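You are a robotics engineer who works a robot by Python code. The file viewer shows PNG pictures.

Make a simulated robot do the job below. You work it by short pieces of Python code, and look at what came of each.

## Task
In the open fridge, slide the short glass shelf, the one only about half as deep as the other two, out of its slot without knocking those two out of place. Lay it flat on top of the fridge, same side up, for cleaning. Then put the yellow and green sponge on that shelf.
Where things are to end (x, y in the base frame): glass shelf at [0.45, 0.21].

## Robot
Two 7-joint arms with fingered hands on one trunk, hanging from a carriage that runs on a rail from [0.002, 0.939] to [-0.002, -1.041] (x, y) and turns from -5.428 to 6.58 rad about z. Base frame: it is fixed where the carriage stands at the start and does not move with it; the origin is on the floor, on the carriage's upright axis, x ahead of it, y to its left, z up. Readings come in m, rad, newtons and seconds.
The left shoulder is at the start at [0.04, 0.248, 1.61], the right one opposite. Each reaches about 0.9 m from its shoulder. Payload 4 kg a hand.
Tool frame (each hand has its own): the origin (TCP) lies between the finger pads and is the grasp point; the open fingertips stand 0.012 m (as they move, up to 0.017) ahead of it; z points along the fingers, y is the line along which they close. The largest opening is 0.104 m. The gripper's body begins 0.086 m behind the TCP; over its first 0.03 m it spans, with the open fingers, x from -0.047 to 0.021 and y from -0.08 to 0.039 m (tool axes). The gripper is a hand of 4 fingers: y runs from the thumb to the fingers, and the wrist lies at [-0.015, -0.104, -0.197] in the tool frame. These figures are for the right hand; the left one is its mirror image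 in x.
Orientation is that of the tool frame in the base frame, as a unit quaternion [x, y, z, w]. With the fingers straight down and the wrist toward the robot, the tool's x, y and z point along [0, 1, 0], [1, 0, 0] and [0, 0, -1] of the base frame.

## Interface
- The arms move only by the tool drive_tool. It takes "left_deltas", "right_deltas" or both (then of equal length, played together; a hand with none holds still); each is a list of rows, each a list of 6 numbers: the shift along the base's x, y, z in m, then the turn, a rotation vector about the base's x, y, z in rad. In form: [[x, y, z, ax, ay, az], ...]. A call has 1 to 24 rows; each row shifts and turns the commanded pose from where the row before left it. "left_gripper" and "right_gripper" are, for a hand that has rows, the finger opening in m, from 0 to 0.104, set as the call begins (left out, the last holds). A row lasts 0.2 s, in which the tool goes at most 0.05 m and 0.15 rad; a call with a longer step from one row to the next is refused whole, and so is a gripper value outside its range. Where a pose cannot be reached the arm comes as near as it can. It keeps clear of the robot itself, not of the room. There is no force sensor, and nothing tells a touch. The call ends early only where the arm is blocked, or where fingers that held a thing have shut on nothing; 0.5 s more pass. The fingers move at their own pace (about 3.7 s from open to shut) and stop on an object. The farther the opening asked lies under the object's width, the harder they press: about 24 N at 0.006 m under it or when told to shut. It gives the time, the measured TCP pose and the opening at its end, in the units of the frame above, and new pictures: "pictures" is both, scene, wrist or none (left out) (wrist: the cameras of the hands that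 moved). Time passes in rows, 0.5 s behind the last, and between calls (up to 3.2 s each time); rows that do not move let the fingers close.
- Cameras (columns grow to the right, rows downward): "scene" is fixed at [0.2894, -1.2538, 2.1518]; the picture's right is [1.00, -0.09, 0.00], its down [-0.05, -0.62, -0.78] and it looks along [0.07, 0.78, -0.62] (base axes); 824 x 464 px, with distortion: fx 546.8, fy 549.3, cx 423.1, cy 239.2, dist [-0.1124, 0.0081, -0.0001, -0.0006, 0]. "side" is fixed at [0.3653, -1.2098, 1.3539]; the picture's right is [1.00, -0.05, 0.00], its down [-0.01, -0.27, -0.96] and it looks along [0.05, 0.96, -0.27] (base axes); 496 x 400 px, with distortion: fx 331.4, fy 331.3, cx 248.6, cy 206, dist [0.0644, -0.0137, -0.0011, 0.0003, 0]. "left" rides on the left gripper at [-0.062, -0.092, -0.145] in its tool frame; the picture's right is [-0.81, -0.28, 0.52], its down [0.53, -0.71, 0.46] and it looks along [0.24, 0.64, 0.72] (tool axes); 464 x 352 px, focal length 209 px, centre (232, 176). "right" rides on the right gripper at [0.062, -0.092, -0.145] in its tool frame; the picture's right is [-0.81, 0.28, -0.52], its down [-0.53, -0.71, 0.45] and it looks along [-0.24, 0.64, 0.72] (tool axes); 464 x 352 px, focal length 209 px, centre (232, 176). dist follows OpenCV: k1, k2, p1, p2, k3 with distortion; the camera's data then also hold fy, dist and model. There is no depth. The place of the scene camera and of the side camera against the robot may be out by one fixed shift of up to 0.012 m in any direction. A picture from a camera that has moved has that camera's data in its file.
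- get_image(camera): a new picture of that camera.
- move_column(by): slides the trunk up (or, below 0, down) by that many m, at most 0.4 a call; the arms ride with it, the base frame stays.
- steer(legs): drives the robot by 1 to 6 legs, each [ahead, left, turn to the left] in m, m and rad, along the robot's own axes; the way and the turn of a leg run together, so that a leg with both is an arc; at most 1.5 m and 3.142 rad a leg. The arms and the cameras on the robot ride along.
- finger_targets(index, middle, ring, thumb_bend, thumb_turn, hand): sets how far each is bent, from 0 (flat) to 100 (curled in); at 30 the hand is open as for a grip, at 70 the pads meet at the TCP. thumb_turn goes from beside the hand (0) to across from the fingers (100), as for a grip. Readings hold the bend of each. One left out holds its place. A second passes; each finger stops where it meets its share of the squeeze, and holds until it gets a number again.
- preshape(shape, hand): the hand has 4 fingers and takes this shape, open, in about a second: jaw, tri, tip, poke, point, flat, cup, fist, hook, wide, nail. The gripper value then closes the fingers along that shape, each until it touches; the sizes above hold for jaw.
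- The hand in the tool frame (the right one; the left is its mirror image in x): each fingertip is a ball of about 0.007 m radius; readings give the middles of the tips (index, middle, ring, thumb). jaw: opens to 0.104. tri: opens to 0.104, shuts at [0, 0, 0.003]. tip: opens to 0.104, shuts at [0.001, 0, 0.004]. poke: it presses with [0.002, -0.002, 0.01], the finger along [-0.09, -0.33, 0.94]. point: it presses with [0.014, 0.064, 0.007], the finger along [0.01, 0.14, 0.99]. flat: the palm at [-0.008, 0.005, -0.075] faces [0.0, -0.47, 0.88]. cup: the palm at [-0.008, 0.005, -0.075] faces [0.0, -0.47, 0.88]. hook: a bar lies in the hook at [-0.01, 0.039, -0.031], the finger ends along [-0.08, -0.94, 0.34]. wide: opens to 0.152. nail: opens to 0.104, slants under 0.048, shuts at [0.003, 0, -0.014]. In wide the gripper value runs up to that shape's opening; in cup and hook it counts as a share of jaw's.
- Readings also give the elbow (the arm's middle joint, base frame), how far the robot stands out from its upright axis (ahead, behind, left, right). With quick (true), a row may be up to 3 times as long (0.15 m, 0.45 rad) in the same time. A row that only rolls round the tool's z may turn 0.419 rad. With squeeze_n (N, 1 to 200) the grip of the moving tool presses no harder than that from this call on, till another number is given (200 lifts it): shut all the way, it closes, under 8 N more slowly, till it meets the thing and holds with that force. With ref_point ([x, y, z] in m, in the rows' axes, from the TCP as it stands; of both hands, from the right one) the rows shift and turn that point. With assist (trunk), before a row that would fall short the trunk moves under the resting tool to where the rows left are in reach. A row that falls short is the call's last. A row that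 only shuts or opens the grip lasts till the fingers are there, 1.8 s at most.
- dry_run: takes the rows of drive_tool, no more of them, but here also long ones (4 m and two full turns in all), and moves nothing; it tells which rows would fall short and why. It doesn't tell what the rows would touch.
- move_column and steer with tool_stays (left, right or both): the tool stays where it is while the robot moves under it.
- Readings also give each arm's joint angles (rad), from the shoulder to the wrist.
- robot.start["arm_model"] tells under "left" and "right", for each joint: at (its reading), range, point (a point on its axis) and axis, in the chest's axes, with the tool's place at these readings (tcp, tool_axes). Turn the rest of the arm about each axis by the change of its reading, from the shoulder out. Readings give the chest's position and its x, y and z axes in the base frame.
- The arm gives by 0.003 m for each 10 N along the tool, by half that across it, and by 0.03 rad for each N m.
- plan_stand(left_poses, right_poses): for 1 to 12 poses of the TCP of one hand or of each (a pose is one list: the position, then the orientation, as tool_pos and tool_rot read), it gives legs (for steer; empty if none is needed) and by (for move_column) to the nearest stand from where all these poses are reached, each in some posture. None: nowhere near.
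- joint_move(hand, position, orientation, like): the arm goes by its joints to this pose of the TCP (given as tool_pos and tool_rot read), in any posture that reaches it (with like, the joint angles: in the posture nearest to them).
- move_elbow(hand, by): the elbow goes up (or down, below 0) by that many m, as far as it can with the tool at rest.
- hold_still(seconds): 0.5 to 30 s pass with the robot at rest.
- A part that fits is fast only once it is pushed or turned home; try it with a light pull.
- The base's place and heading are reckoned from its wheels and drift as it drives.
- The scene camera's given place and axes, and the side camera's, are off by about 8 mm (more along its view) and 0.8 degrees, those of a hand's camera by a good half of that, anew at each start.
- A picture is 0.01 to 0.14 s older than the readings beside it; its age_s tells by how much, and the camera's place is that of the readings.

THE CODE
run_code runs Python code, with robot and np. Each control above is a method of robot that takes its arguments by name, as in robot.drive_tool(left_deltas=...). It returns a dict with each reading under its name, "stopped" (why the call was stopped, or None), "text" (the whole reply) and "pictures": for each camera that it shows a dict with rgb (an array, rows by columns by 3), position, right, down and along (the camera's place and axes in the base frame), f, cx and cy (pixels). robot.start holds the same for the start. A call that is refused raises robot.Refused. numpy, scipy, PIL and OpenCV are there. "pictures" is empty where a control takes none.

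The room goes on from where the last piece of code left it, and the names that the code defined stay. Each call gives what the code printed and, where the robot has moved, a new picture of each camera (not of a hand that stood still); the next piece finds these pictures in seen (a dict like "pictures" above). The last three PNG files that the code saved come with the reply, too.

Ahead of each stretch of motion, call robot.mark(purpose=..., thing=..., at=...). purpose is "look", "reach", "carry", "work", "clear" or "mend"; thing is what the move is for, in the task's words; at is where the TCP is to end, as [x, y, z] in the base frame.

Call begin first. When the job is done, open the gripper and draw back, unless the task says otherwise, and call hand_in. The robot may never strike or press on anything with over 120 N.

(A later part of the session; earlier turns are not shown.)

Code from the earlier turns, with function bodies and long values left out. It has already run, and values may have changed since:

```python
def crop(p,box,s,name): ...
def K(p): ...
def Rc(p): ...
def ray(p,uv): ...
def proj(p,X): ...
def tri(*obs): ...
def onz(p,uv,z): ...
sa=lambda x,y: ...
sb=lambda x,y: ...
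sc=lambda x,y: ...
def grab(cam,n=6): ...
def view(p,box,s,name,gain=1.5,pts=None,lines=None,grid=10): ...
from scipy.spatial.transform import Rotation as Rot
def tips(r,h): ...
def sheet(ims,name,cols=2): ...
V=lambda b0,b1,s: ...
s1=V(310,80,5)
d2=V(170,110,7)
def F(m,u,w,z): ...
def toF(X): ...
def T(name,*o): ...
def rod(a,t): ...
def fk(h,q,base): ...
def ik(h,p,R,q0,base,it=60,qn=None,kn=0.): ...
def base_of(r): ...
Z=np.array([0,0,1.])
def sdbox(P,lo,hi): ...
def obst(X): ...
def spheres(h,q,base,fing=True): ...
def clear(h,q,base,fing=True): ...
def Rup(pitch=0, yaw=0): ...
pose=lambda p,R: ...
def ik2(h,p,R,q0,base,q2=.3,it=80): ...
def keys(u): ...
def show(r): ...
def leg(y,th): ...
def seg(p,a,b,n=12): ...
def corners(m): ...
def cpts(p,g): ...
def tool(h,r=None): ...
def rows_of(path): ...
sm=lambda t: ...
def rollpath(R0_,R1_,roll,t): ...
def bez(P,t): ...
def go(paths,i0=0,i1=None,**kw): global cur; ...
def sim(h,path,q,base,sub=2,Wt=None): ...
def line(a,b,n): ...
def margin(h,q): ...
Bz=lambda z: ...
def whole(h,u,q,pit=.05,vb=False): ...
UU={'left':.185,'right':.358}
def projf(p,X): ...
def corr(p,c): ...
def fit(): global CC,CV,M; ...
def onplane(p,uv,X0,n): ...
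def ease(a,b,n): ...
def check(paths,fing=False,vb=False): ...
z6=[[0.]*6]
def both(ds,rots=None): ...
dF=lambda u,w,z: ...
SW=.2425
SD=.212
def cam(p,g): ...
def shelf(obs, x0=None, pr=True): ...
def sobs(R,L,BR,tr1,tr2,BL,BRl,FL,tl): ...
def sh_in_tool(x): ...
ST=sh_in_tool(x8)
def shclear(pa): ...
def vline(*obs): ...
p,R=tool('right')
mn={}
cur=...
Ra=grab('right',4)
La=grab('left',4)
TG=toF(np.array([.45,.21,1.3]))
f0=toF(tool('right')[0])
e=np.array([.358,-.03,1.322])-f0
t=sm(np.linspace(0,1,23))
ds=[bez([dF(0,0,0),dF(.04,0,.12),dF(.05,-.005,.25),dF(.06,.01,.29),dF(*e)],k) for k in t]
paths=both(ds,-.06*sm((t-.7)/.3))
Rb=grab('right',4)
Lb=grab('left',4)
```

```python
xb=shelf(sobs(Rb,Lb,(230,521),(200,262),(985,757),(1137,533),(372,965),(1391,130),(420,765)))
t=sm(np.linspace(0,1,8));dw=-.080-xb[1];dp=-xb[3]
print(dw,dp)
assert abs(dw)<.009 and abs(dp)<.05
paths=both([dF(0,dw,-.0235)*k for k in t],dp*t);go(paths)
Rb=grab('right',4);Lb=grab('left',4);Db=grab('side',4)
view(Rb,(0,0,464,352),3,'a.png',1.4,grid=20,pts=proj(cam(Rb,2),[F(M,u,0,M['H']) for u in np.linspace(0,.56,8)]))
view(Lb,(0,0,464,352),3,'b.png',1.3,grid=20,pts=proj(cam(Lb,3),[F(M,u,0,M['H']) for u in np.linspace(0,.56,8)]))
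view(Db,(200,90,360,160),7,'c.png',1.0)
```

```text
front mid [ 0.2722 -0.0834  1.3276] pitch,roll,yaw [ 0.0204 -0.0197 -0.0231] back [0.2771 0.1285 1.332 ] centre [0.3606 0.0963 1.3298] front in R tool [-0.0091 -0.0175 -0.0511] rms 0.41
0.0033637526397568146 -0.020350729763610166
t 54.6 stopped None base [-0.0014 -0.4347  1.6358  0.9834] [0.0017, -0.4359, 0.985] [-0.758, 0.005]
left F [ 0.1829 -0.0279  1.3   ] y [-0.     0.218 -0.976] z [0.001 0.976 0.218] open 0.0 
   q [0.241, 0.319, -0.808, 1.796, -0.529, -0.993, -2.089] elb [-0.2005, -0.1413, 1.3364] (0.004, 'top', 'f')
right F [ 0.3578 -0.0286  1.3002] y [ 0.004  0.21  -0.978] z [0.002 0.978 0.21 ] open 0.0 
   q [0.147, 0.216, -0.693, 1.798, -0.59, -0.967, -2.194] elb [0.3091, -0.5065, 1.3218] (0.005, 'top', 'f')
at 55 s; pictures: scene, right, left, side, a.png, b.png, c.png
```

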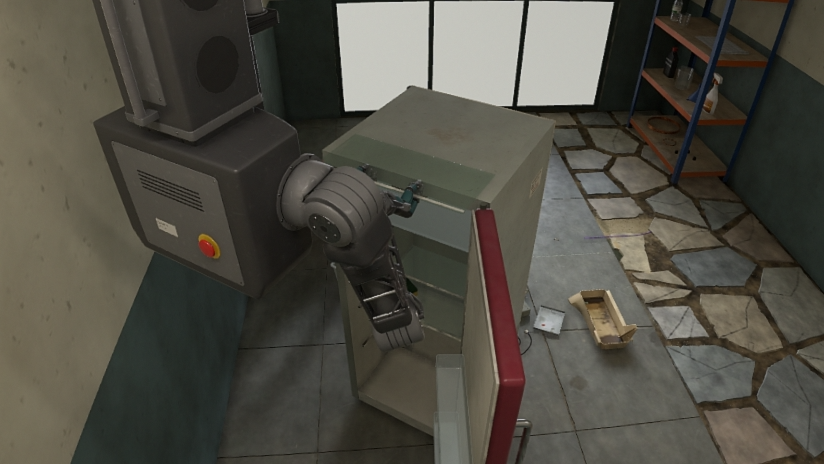

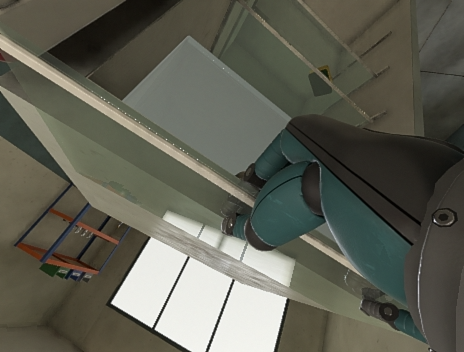

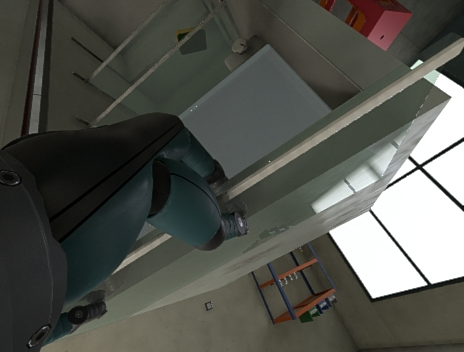

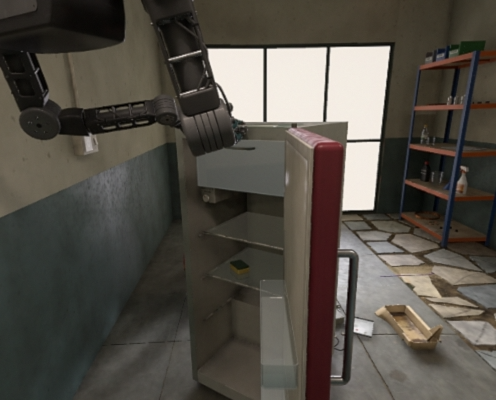

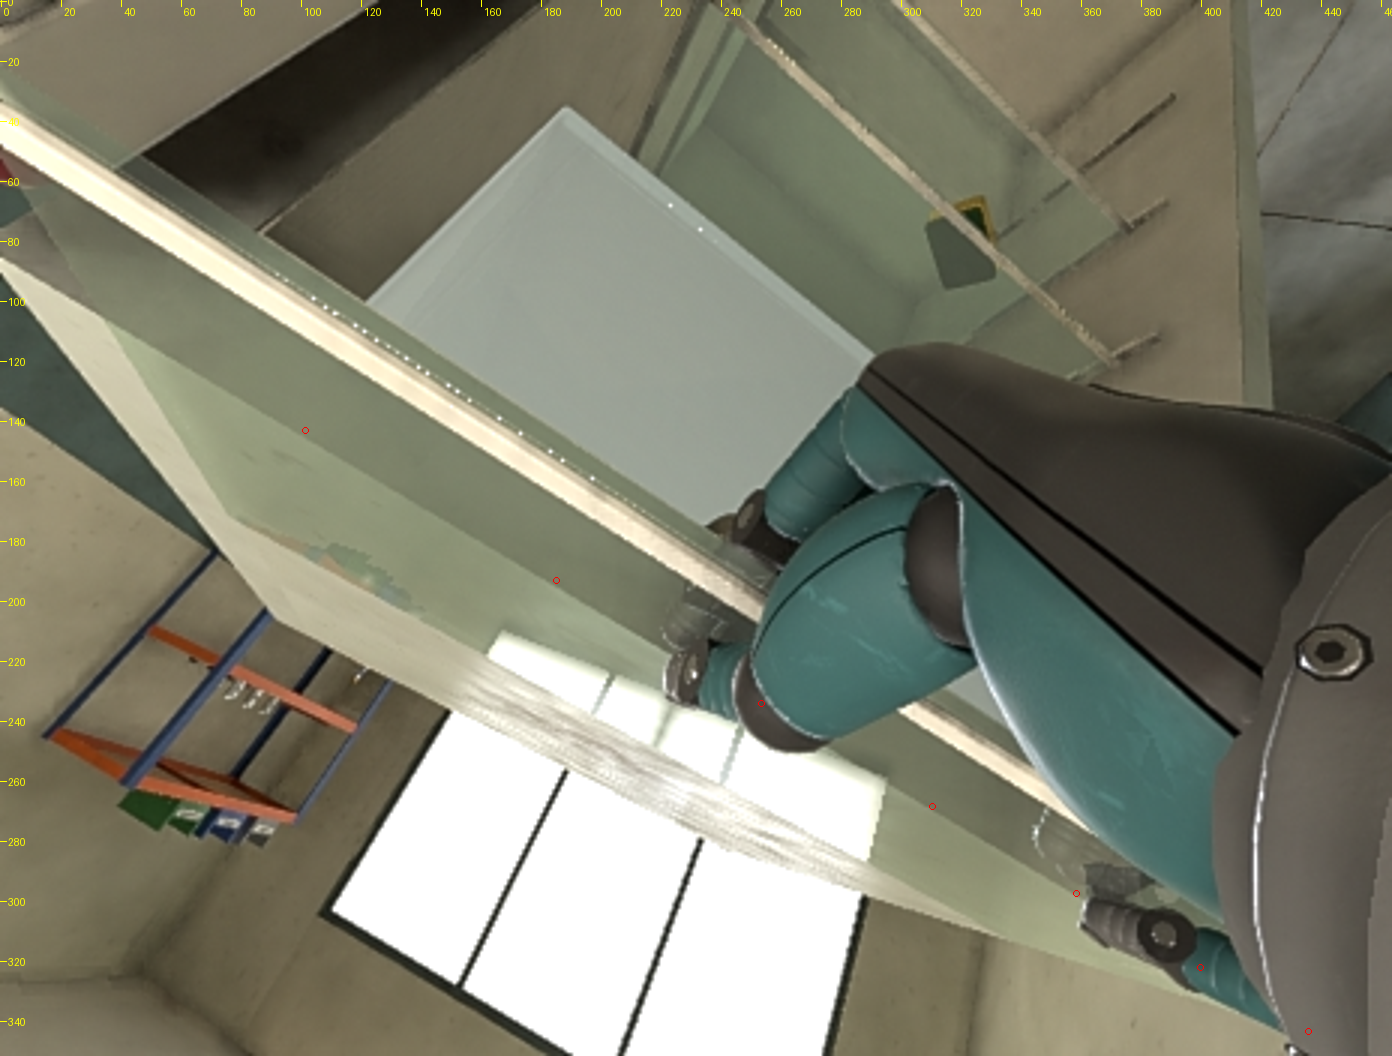

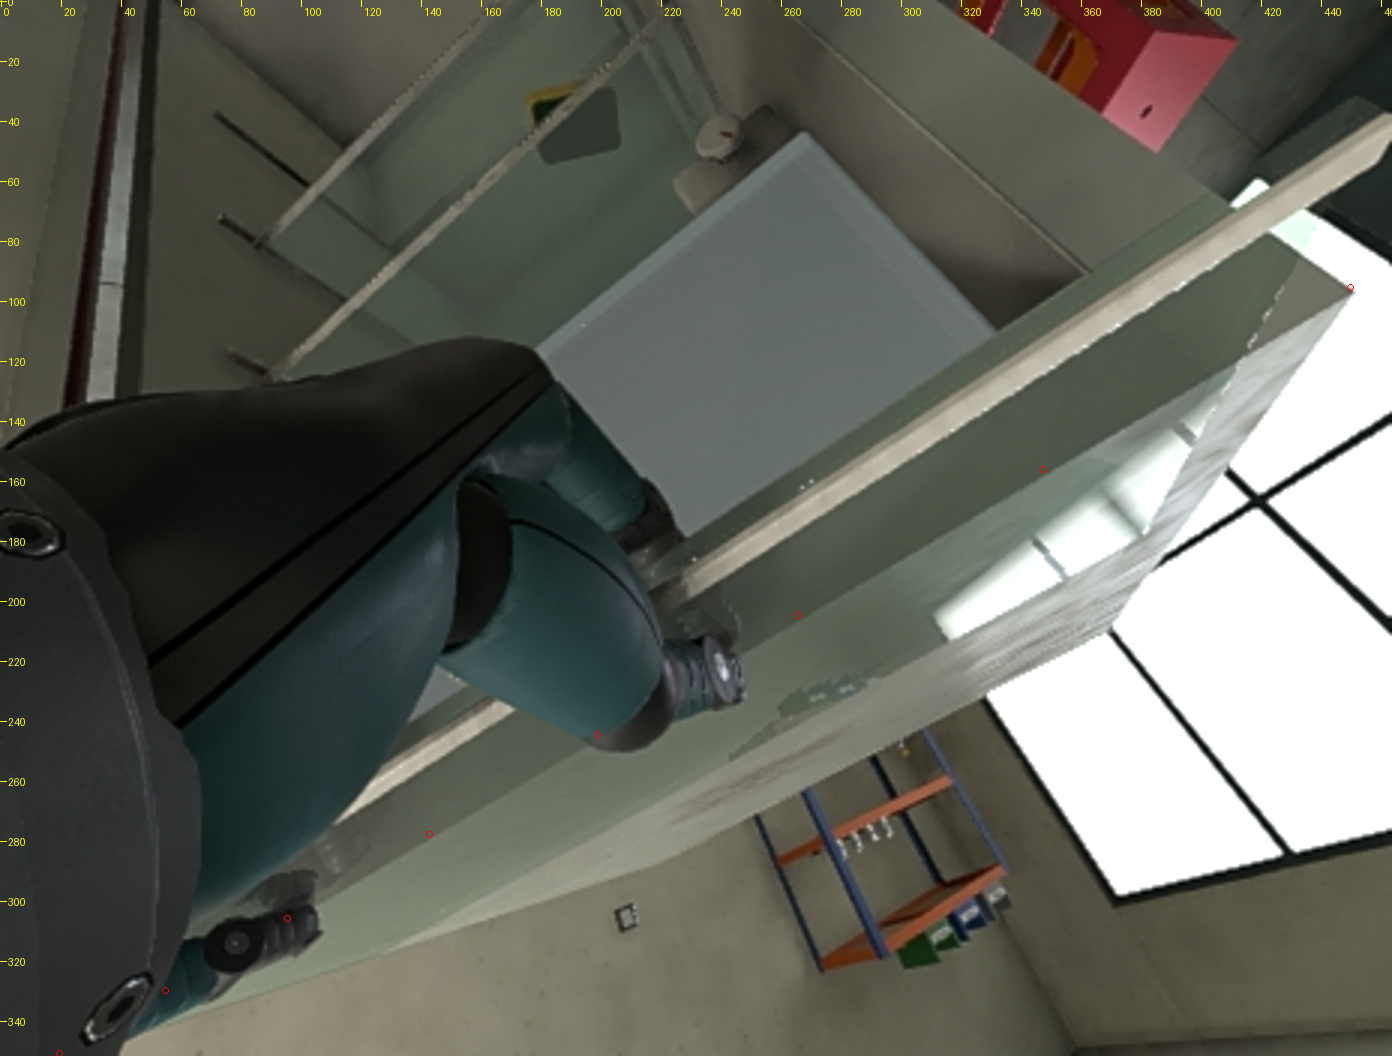

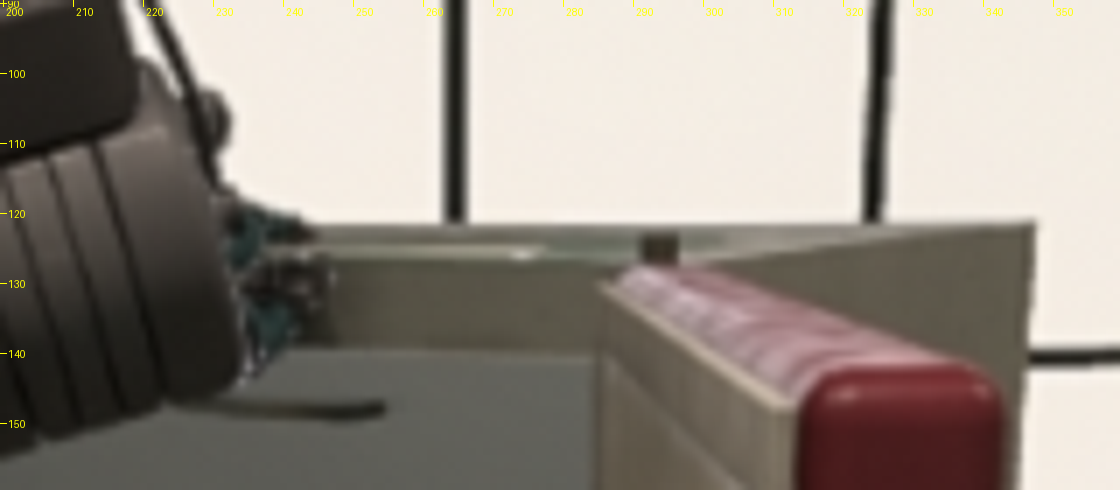

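```python
robot.mark(purpose='clear',thing='short glass shelf',at=[float(v) for v in F(M,.36,-.085,1.35)])
cur=robot.drive_tool(left_deltas=z6,right_deltas=z6,left_gripper=.03,right_gripper=.03);show(cur)
print(cur['left_fingertips'],cur['right_fingertips'])
Rb=grab('right',4);Lb=grab('left',4)
view(Rb,(0,0,464,352),3,'a.png',1.4,grid=20)
view(Lb,(0,0,464,352),3,'b.png',1.3,grid=20)
```

```text
t 56.6 stopped None base [-0.0011 -0.4345  1.6358  0.9834] [0.0017, -0.436, 0.985] [-0.758, 0.005]
left F [ 0.1833 -0.0298  1.2995] y [-0.     0.216 -0.976] z [-0.002  0.976  0.216] open 0.0289 
   q [0.236, 0.323, -0.81, 1.798, -0.532, -0.991, -2.086] elb [-0.2029, -0.1397, 1.336] (0.007, 'top', 'f')
right F [ 0.3582 -0.0286  1.2987] y [ 0.005  0.211 -0.978] z [0.001 0.978 0.211] open 0.0312 
   q [0.141, 0.22, -0.693, 1.801, -0.593, -0.967, -2.19] elb [0.3084, -0.5085, 1.3201] (0.007, 'top', 'f')
[[-0.006, 0.0227, 0.004], [0.0105, 0.0222, 0.0037], [0.0285, 0.0216, 0.0012], [0.0, -0.0229, 0.003]] [[0.0057, 0.0219, 0.0045], [-0.0112, 0.0221, 0.0042], [-0.0272, 0.0219, -0.0004], [0.0001, -0.0234, 0.0032]]
at 57 s; pictures: scene, right, left, side, a.png, b.png
```

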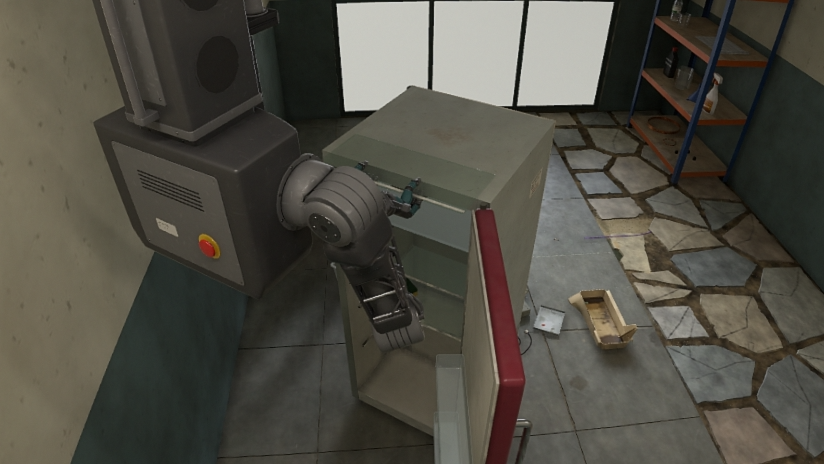

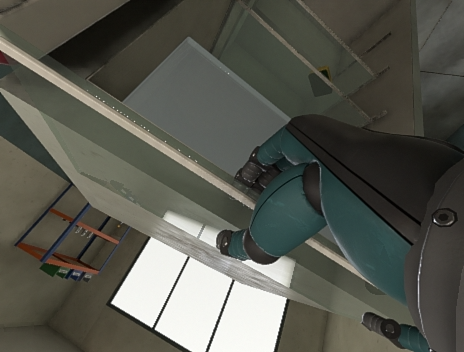

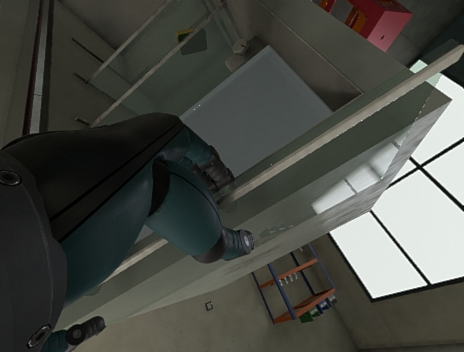

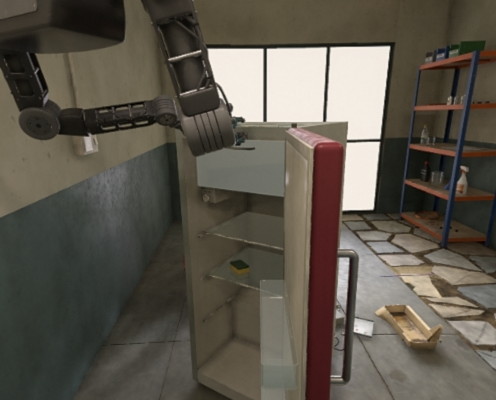

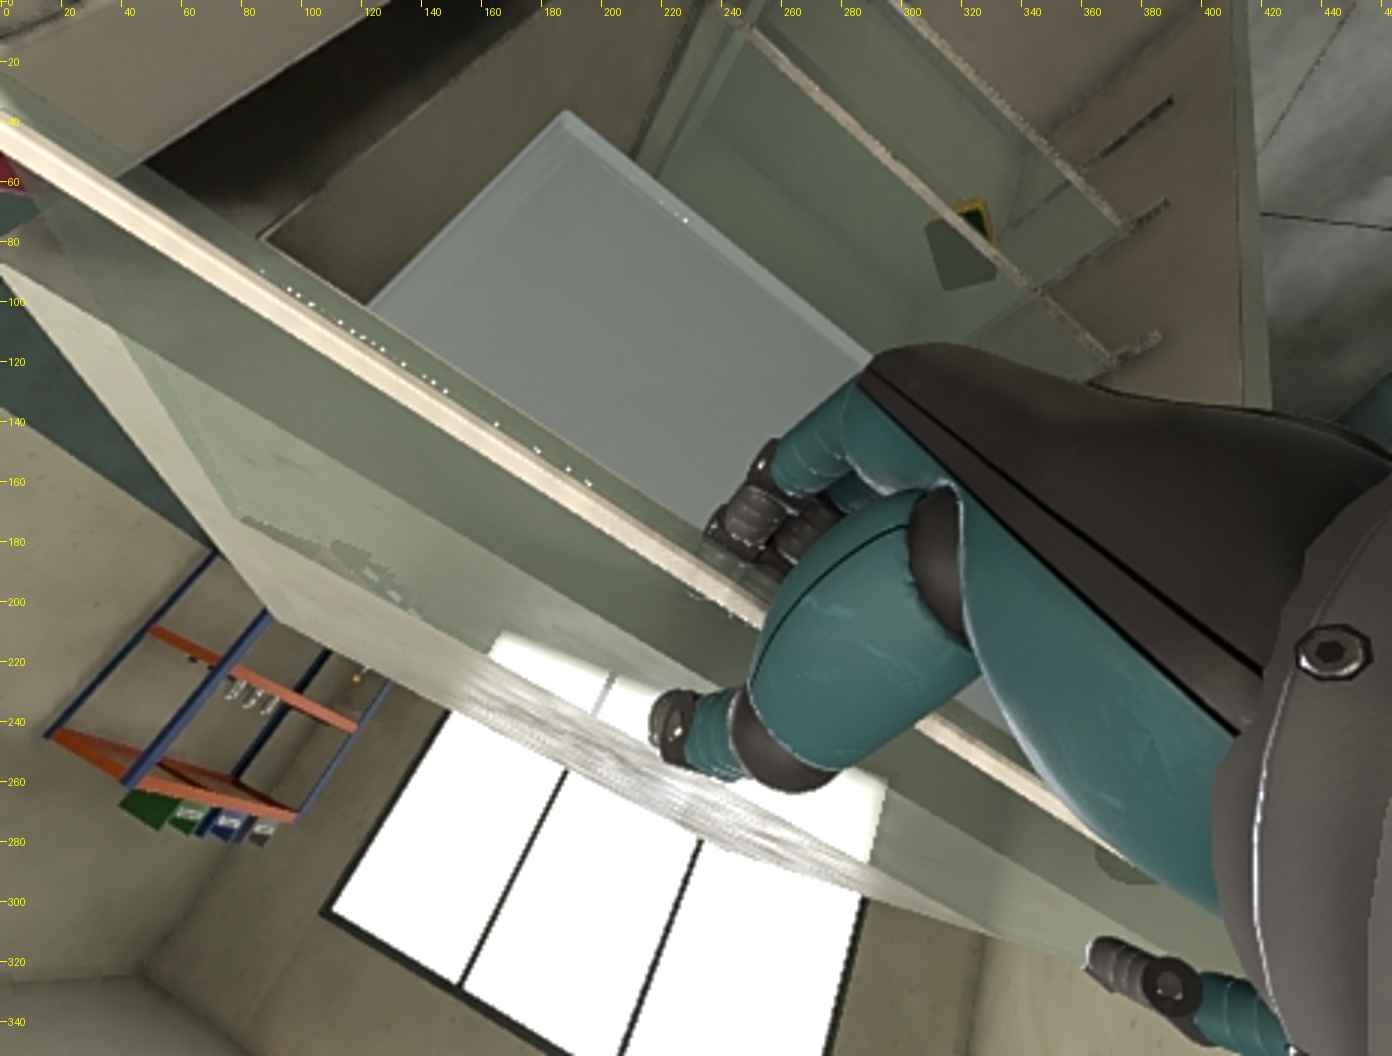

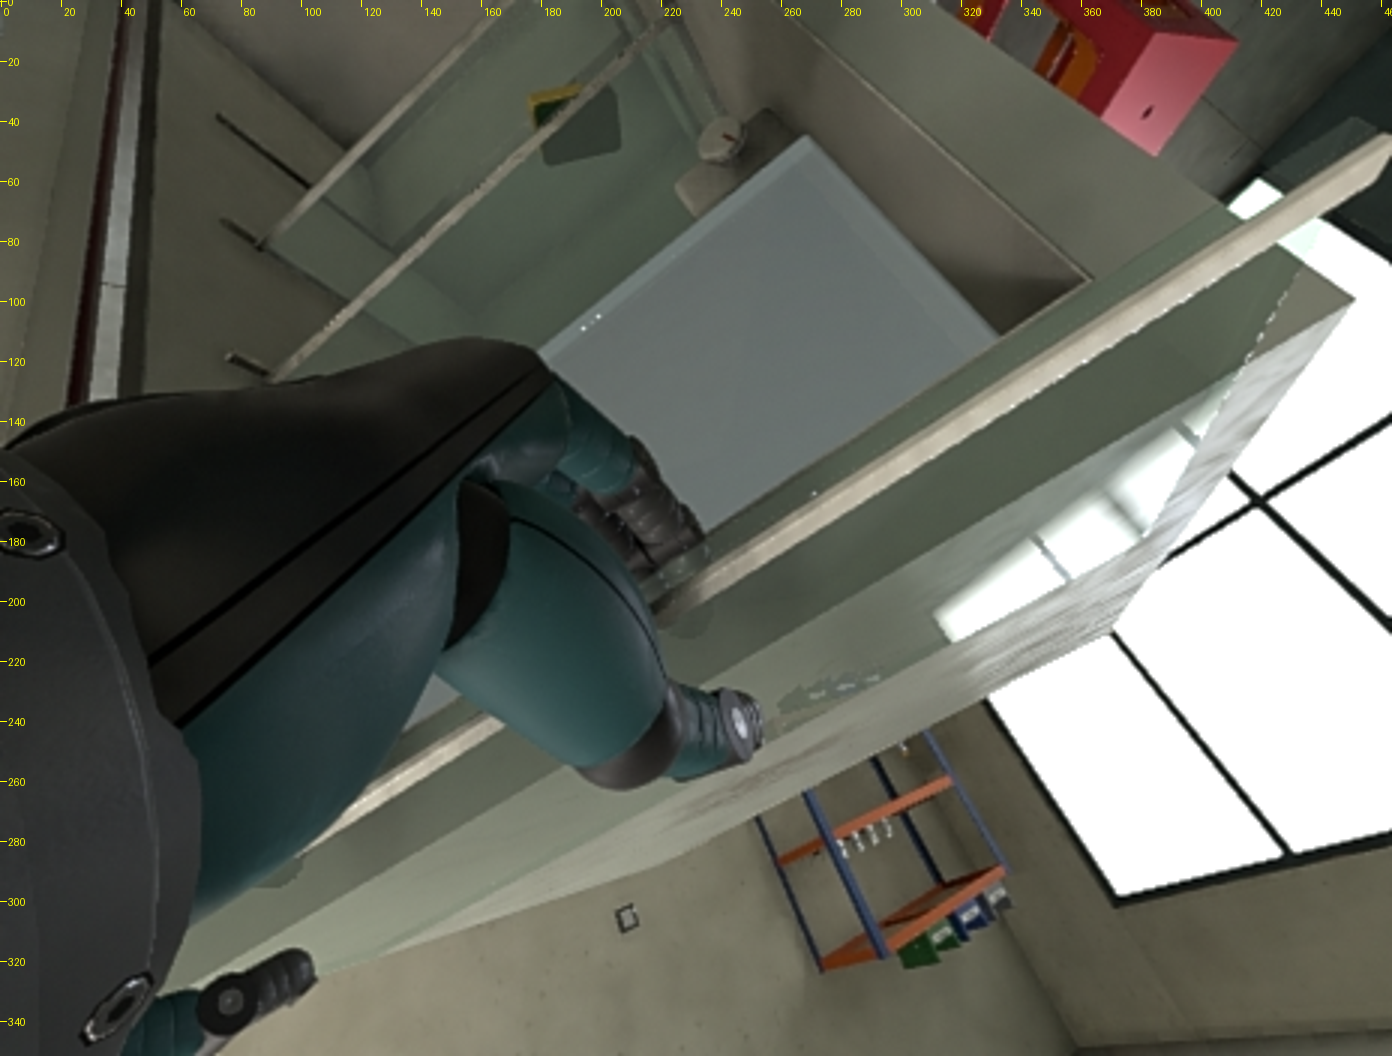

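```python
xb=shelf(sobs(Rb,Lb,(232,516),(200,262),(985,760),(1141,535),(372,955),(1392,158),(420,769)))
PP=-.45;FT=np.array([0,.052,.0045])
def retreat(h):
    p0,R0_=tool(h);f0=toF(p0);u={'left':.185,'right':.362}[h]
    e=toF(F(M,u,-.105,M['H']+.0085)-Rup(PP)@FT);out=[]
    for k in sm(np.linspace(0,1,17)):
        f=bez([f0,f0+[0,-.06,-.002],f0+[0,-.10,-.002],e+[0,-.02,0],e],k);s=sm((k-.08)/.92)
        out.append((F(M,*f),Rot.from_rotvec(s*Rot.from_matrix(Rup(PP)@R0_.T).as_rotvec()).as_matrix()@R0_))
    return out
paths={h:retreat(h) for h in UU};check(paths)
for i,(p,R) in enumerate(paths['right']):
    y=min(.052,.022+.014*.2*i);X=toF(np.array([p+R@[0,y,.0045],p+R@[0,-y,.003]]))
    print(i,X.round(3).tolist(),(sdbox(X,[0,-.083,1.2995],[.56,.13,1.307])-.007).round(3))
print(robot.dry_run(**{h+'_deltas':rows_of(paths[h])+[[*map(float,dF(.008,.16,0)),0,0,0]] for h in UU})['text'])
```

```text
front mid [ 0.2799 -0.0814  1.3058] pitch,roll,yaw [-0.0098 -0.0027  0.0015] back [0.2795 0.1306 1.3037] centre [0.3659 0.0951 1.3047] front in R tool [-0.0002 -0.0182 -0.05  ] rms 0.74
left 16 step 0.013 0.101 (0.09, 'top', 'palm') margin 0.15 [ 0.41  0.16 -0.62  2.01  0.1  -1.85 -2.49]
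right 16 step 0.013 0.1 (0.09, 'top', 'palm') margin 0.14 [ 0.31  0.03 -0.52  2.02 -0.06 -1.87 -2.62]
0 [[0.358, -0.02, 1.278], [0.358, -0.03, 1.321]] [0.014 0.007]
1 [[0.358, -0.022, 1.275], [0.358, -0.034, 1.323]] [0.017 0.009]
2 [[0.358, -0.028, 1.272], [0.358, -0.042, 1.326]] [0.02  0.012]
3 [[0.358, -0.039, 1.269], [0.358, -0.053, 1.329]] [0.023 0.015]
4 [[0.358, -0.052, 1.267], [0.358, -0.066, 1.332]] [0.026 0.018]
5 [[0.359, -0.066, 1.265], [0.358, -0.079, 1.336]] [0.027 0.022]
6 [[0.359, -0.08, 1.265], [0.358, -0.089, 1.342]] [0.028 0.028]
7 [[0.359, -0.093, 1.267], [0.359, -0.096, 1.35]] [0.027 0.038]
8 [[0.36, -0.103, 1.271], [0.359, -0.098, 1.36]] [0.028 0.048]
9 [[0.36, -0.111, 1.277], [0.36, -0.095, 1.371]] [0.028 0.058]
10 [[0.361, -0.115, 1.285], [0.361, -0.09, 1.382]] [0.028 0.068]
11 [[0.361, -0.116, 1.292], [0.361, -0.082, 1.391]] [0.027 0.077]
12 [[0.362, -0.114, 1.3], [0.362, -0.075, 1.396]] [0.024 0.082]
13 [[0.362, -0.111, 1.305], [0.362, -0.069, 1.4]] [0.021 0.086]
14 [[0.362, -0.108, 1.307], [0.362, -0.065, 1.402]] [0.018 0.088]
15 [[0.362, -0.106, 1.308], [0.362, -0.062, 1.402]] [0.016 0.088]
16 [[0.362, -0.105, 1.308], [0.362, -0.061, 1.402]] [0.015 0.088]
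every row is in reach
left fingertips at the last pose, as now bent (base frame): [[0.314, 0.183, 1.334], [0.328, 0.174, 1.334], [0.341, 0.162, 1.336], [0.33, 0.196, 1.375]]
right fingertips at the last pose, as now bent (base frame): [[0.469, 0.075, 1.336], [0.455, 0.085, 1.336], [0.44, 0.091, 1.338], [0.475, 0.094, 1.377]]
at 57 s; pictures: scene, side
```

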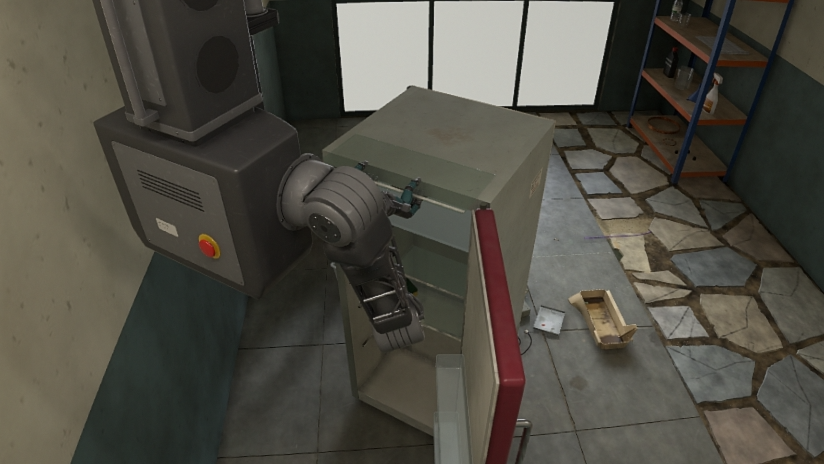

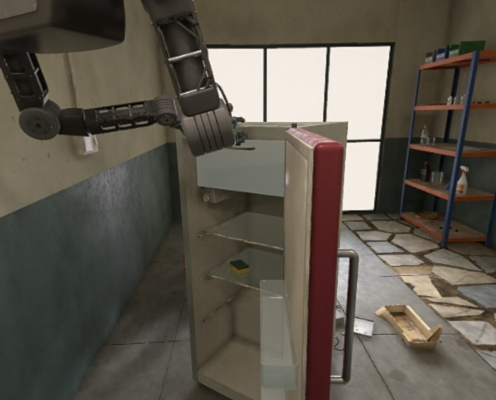

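```python
go(paths,left_gripper=.09,right_gripper=.09)
for h in UU: print(toF(tips(cur,h)))
Rb=grab('right',4);Lb=grab('left',4);Db=grab('side',4)
view(Rb,(0,0,464,352),3,'a.png',1.4,grid=20,pts=proj(cam(Rb,2),[F(M,u,0,M['H']) for u in np.linspace(0,.56,8)]))
view(Lb,(0,0,464,352),3,'b.png',1.3,grid=20,pts=proj(cam(Lb,3),[F(M,u,0,M['H']) for u in np.linspace(0,.56,8)]))
```

```text
t 60.1 stopped None base [-0.0011 -0.4344  1.6358  0.9834] [0.0017, -0.436, 0.985] [-0.758, 0.005]
left F [ 0.1842 -0.085   1.3559] y [ 0.001 -0.441 -0.898] z [ 0.005  0.898 -0.441] open 0.0925 
   q [0.475, 0.243, -0.695, 2.005, 0.208, -1.84, -2.395] elb [-0.1415, -0.09, 1.3618] (0.1, 'top', 'f')
right F [ 0.3625 -0.0871  1.3568] y [ 0.005 -0.433 -0.901] z [-0.002  0.901 -0.433] open 0.0897 
   q [0.436, 0.222, -0.667, 2.028, 0.147, -1.861, -2.405] elb [0.3593, -0.4373, 1.356] (0.092, 'door', 'up')
[[ 0.1785 -0.1041  1.3073]
 [ 0.1953 -0.1046  1.3078]
 [ 0.2123 -0.1089  1.3087]
 [ 0.1843 -0.0586  1.4017]]
[[ 0.3684 -0.106   1.3091]
 [ 0.3516 -0.1059  1.309 ]
 [ 0.336  -0.1099  1.3085]
 [ 0.3628 -0.0613  1.4029]]
at 60 s; pictures: scene, right, left, side, a.png, b.png
```

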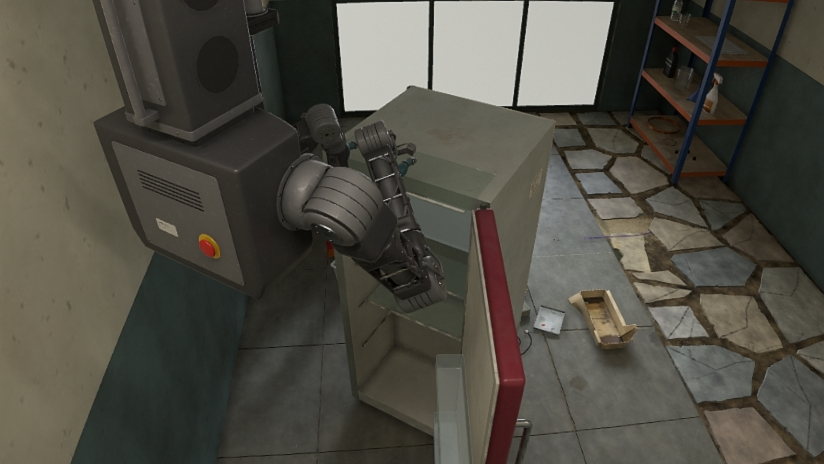

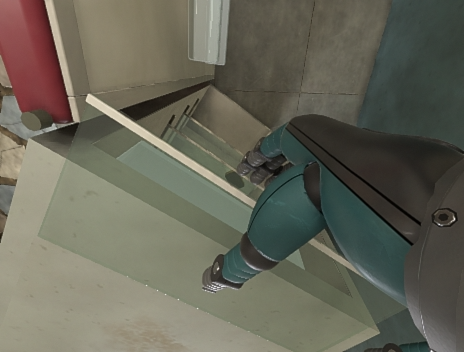

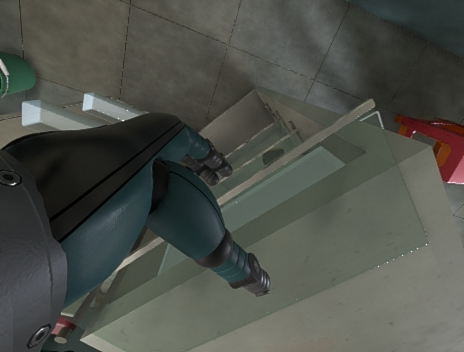

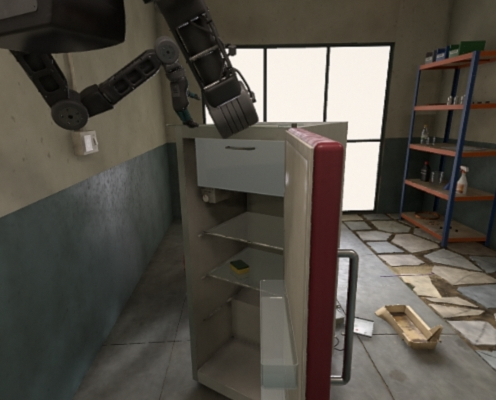

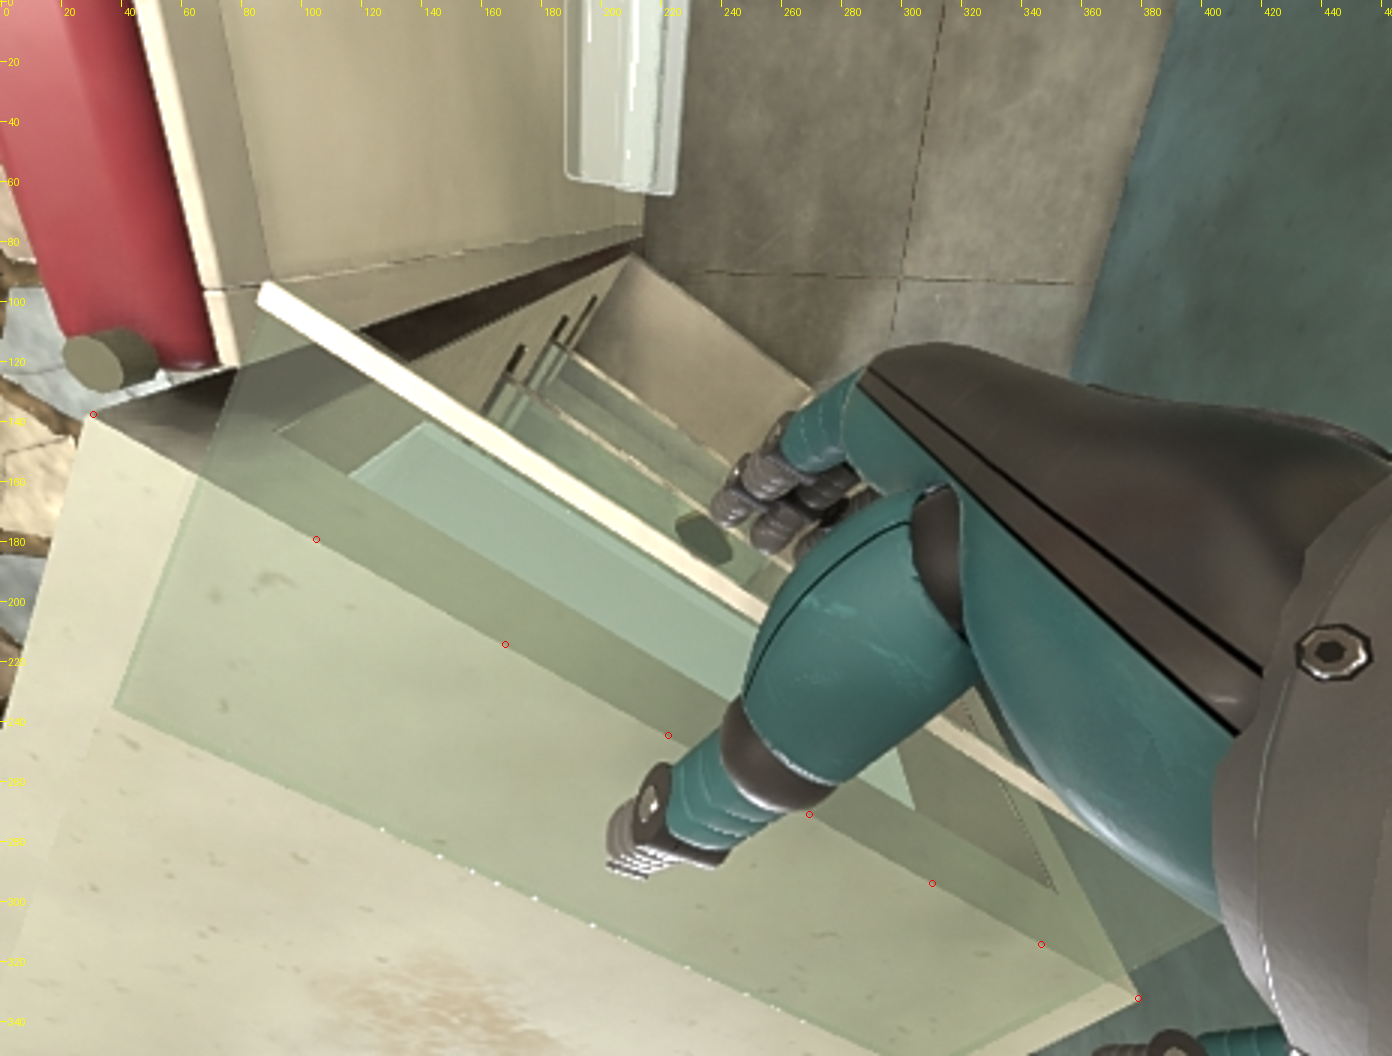

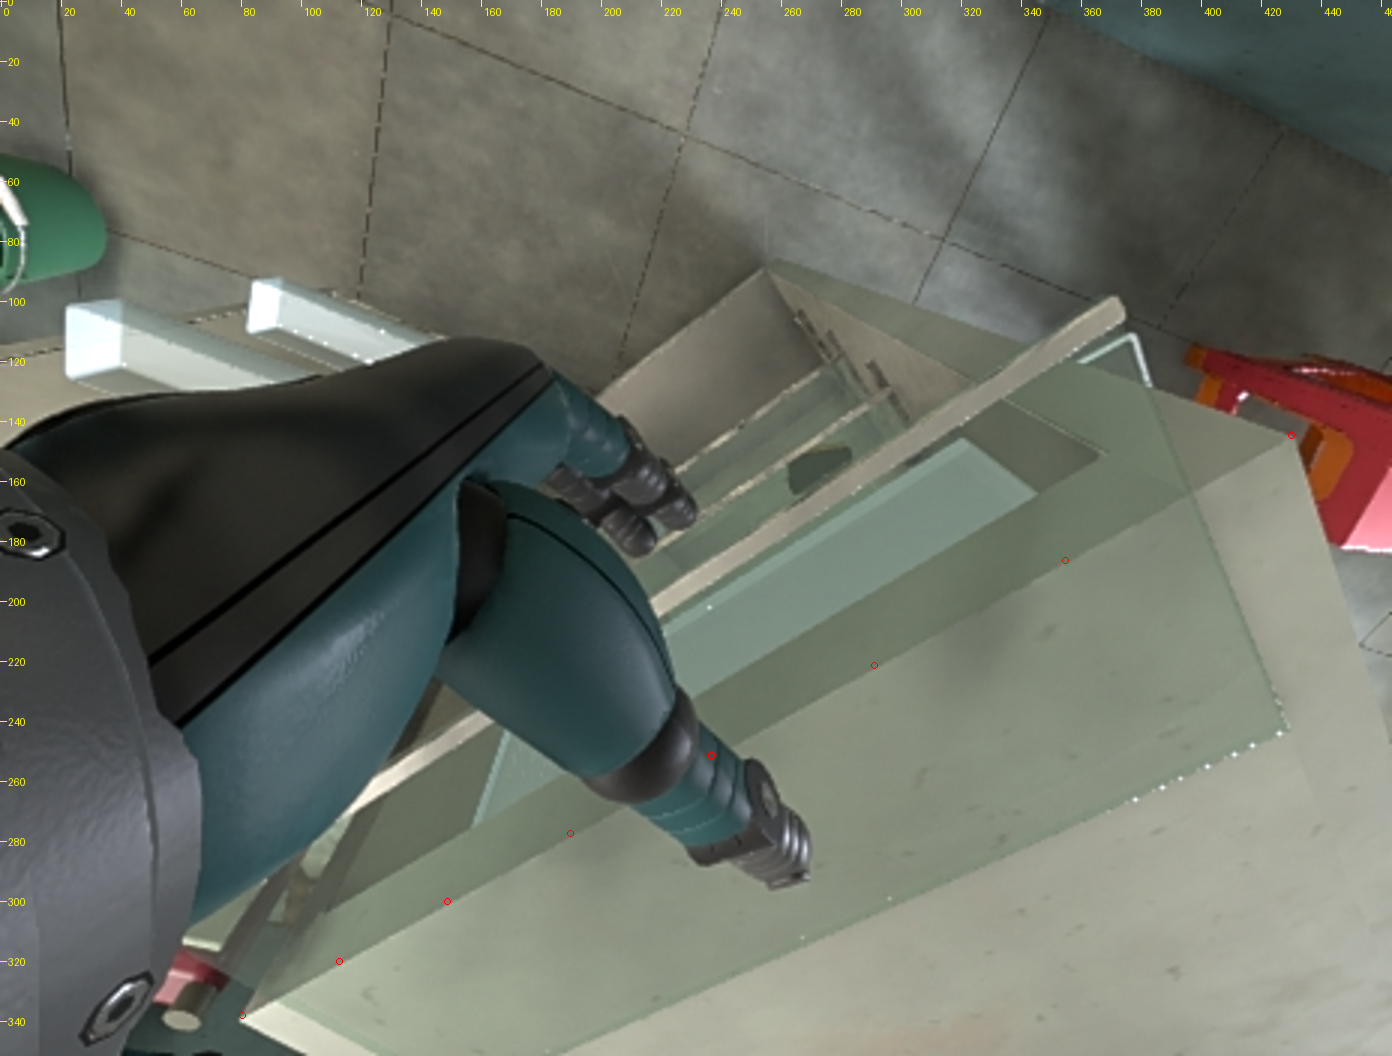

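```python
paths={}
for h in UU:
    p,R=tool(h);f=toF(tips(cur,h))[:2].mean(0);paths[h]=[]
    for k in sm(np.linspace(0,1,21)):
        w=f[1]+(.056-f[1])*k;z=np.interp(w,[f[1],-.092,-.06,-.02],[f[2],1.3058,1.3058,1.3082])
        paths[h].append((p+dF(.003*k,w-f[1],z-f[2]),R))
check(paths)
robot.mark(purpose='work',thing='short glass shelf',at=[float(v) for v in paths['right'][-1][0]])
go(paths)
for h in UU: print(toF(tips(cur,h)))
Rb=grab('right',4);Lb=grab('left',4);Sb=grab('scene',4)
GC=[F(M,TG[0]+a,TG[1]+b,1.305) for a in(-SW,SW) for b in(-SD/2,SD/2)]
view(Rb,(0,0,464,352),3,'a.png',1.2,grid=20,pts=proj(cam(Rb,2),GC))
view(Lb,(0,0,464,352),3,'b.png',1.2,grid=20,pts=proj(cam(Lb,3),GC))
view(Sb,(310,70,570,230),5,'c.png',grid=20,pts=proj(cam(Sb,0),GC))
```

```text
left 20 step 0.012 0.0 (0.061, 'top', 'palm') margin 0.17 [ 0.8   0.09 -0.64  1.36  0.27 -1.58 -2.56]
right 20 step 0.012 0.0 (0.06, 'top', 'palm') margin 0.15 [ 0.76  0.1  -0.59  1.41  0.23 -1.6  -2.57]
t 64.5 stopped None base [-0.0024 -0.4343  1.6361  0.9834] [0.0017, -0.436, 0.985] [-0.758, 0.005]
left F [0.192  0.0549 1.3666] y [-0.014 -0.567 -0.824] z [ 0.001  0.824 -0.567] open 0.0924 
   q [0.962, 0.178, -0.829, 1.333, 0.564, -1.676, -2.438] elb [-0.0615, -0.0114, 1.4656] (0.009, 'top', 'f')
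right F [0.3654 0.0723 1.3576] y [ 0.001 -0.439 -0.899] z [-0.005  0.898 -0.439] open 0.0908 
   q [0.873, 0.227, -0.796, 1.405, 0.433, -1.552, -2.423] elb [0.4137, -0.3521, 1.4483] (-0.004, 'top', 'f')
[[0.1824 0.0009 1.3055]
 [0.2023 0.0285 1.3217]
 [0.2193 0.0242 1.323 ]
 [0.1928 0.0877 1.4081]]
[[0.3711 0.0532 1.31  ]
 [0.3543 0.0532 1.3099]
 [0.3387 0.0492 1.3095]
 [0.3659 0.0984 1.4035]]
at 65 s; pictures: scene, right, left, side, a.png, b.png, c.png
```

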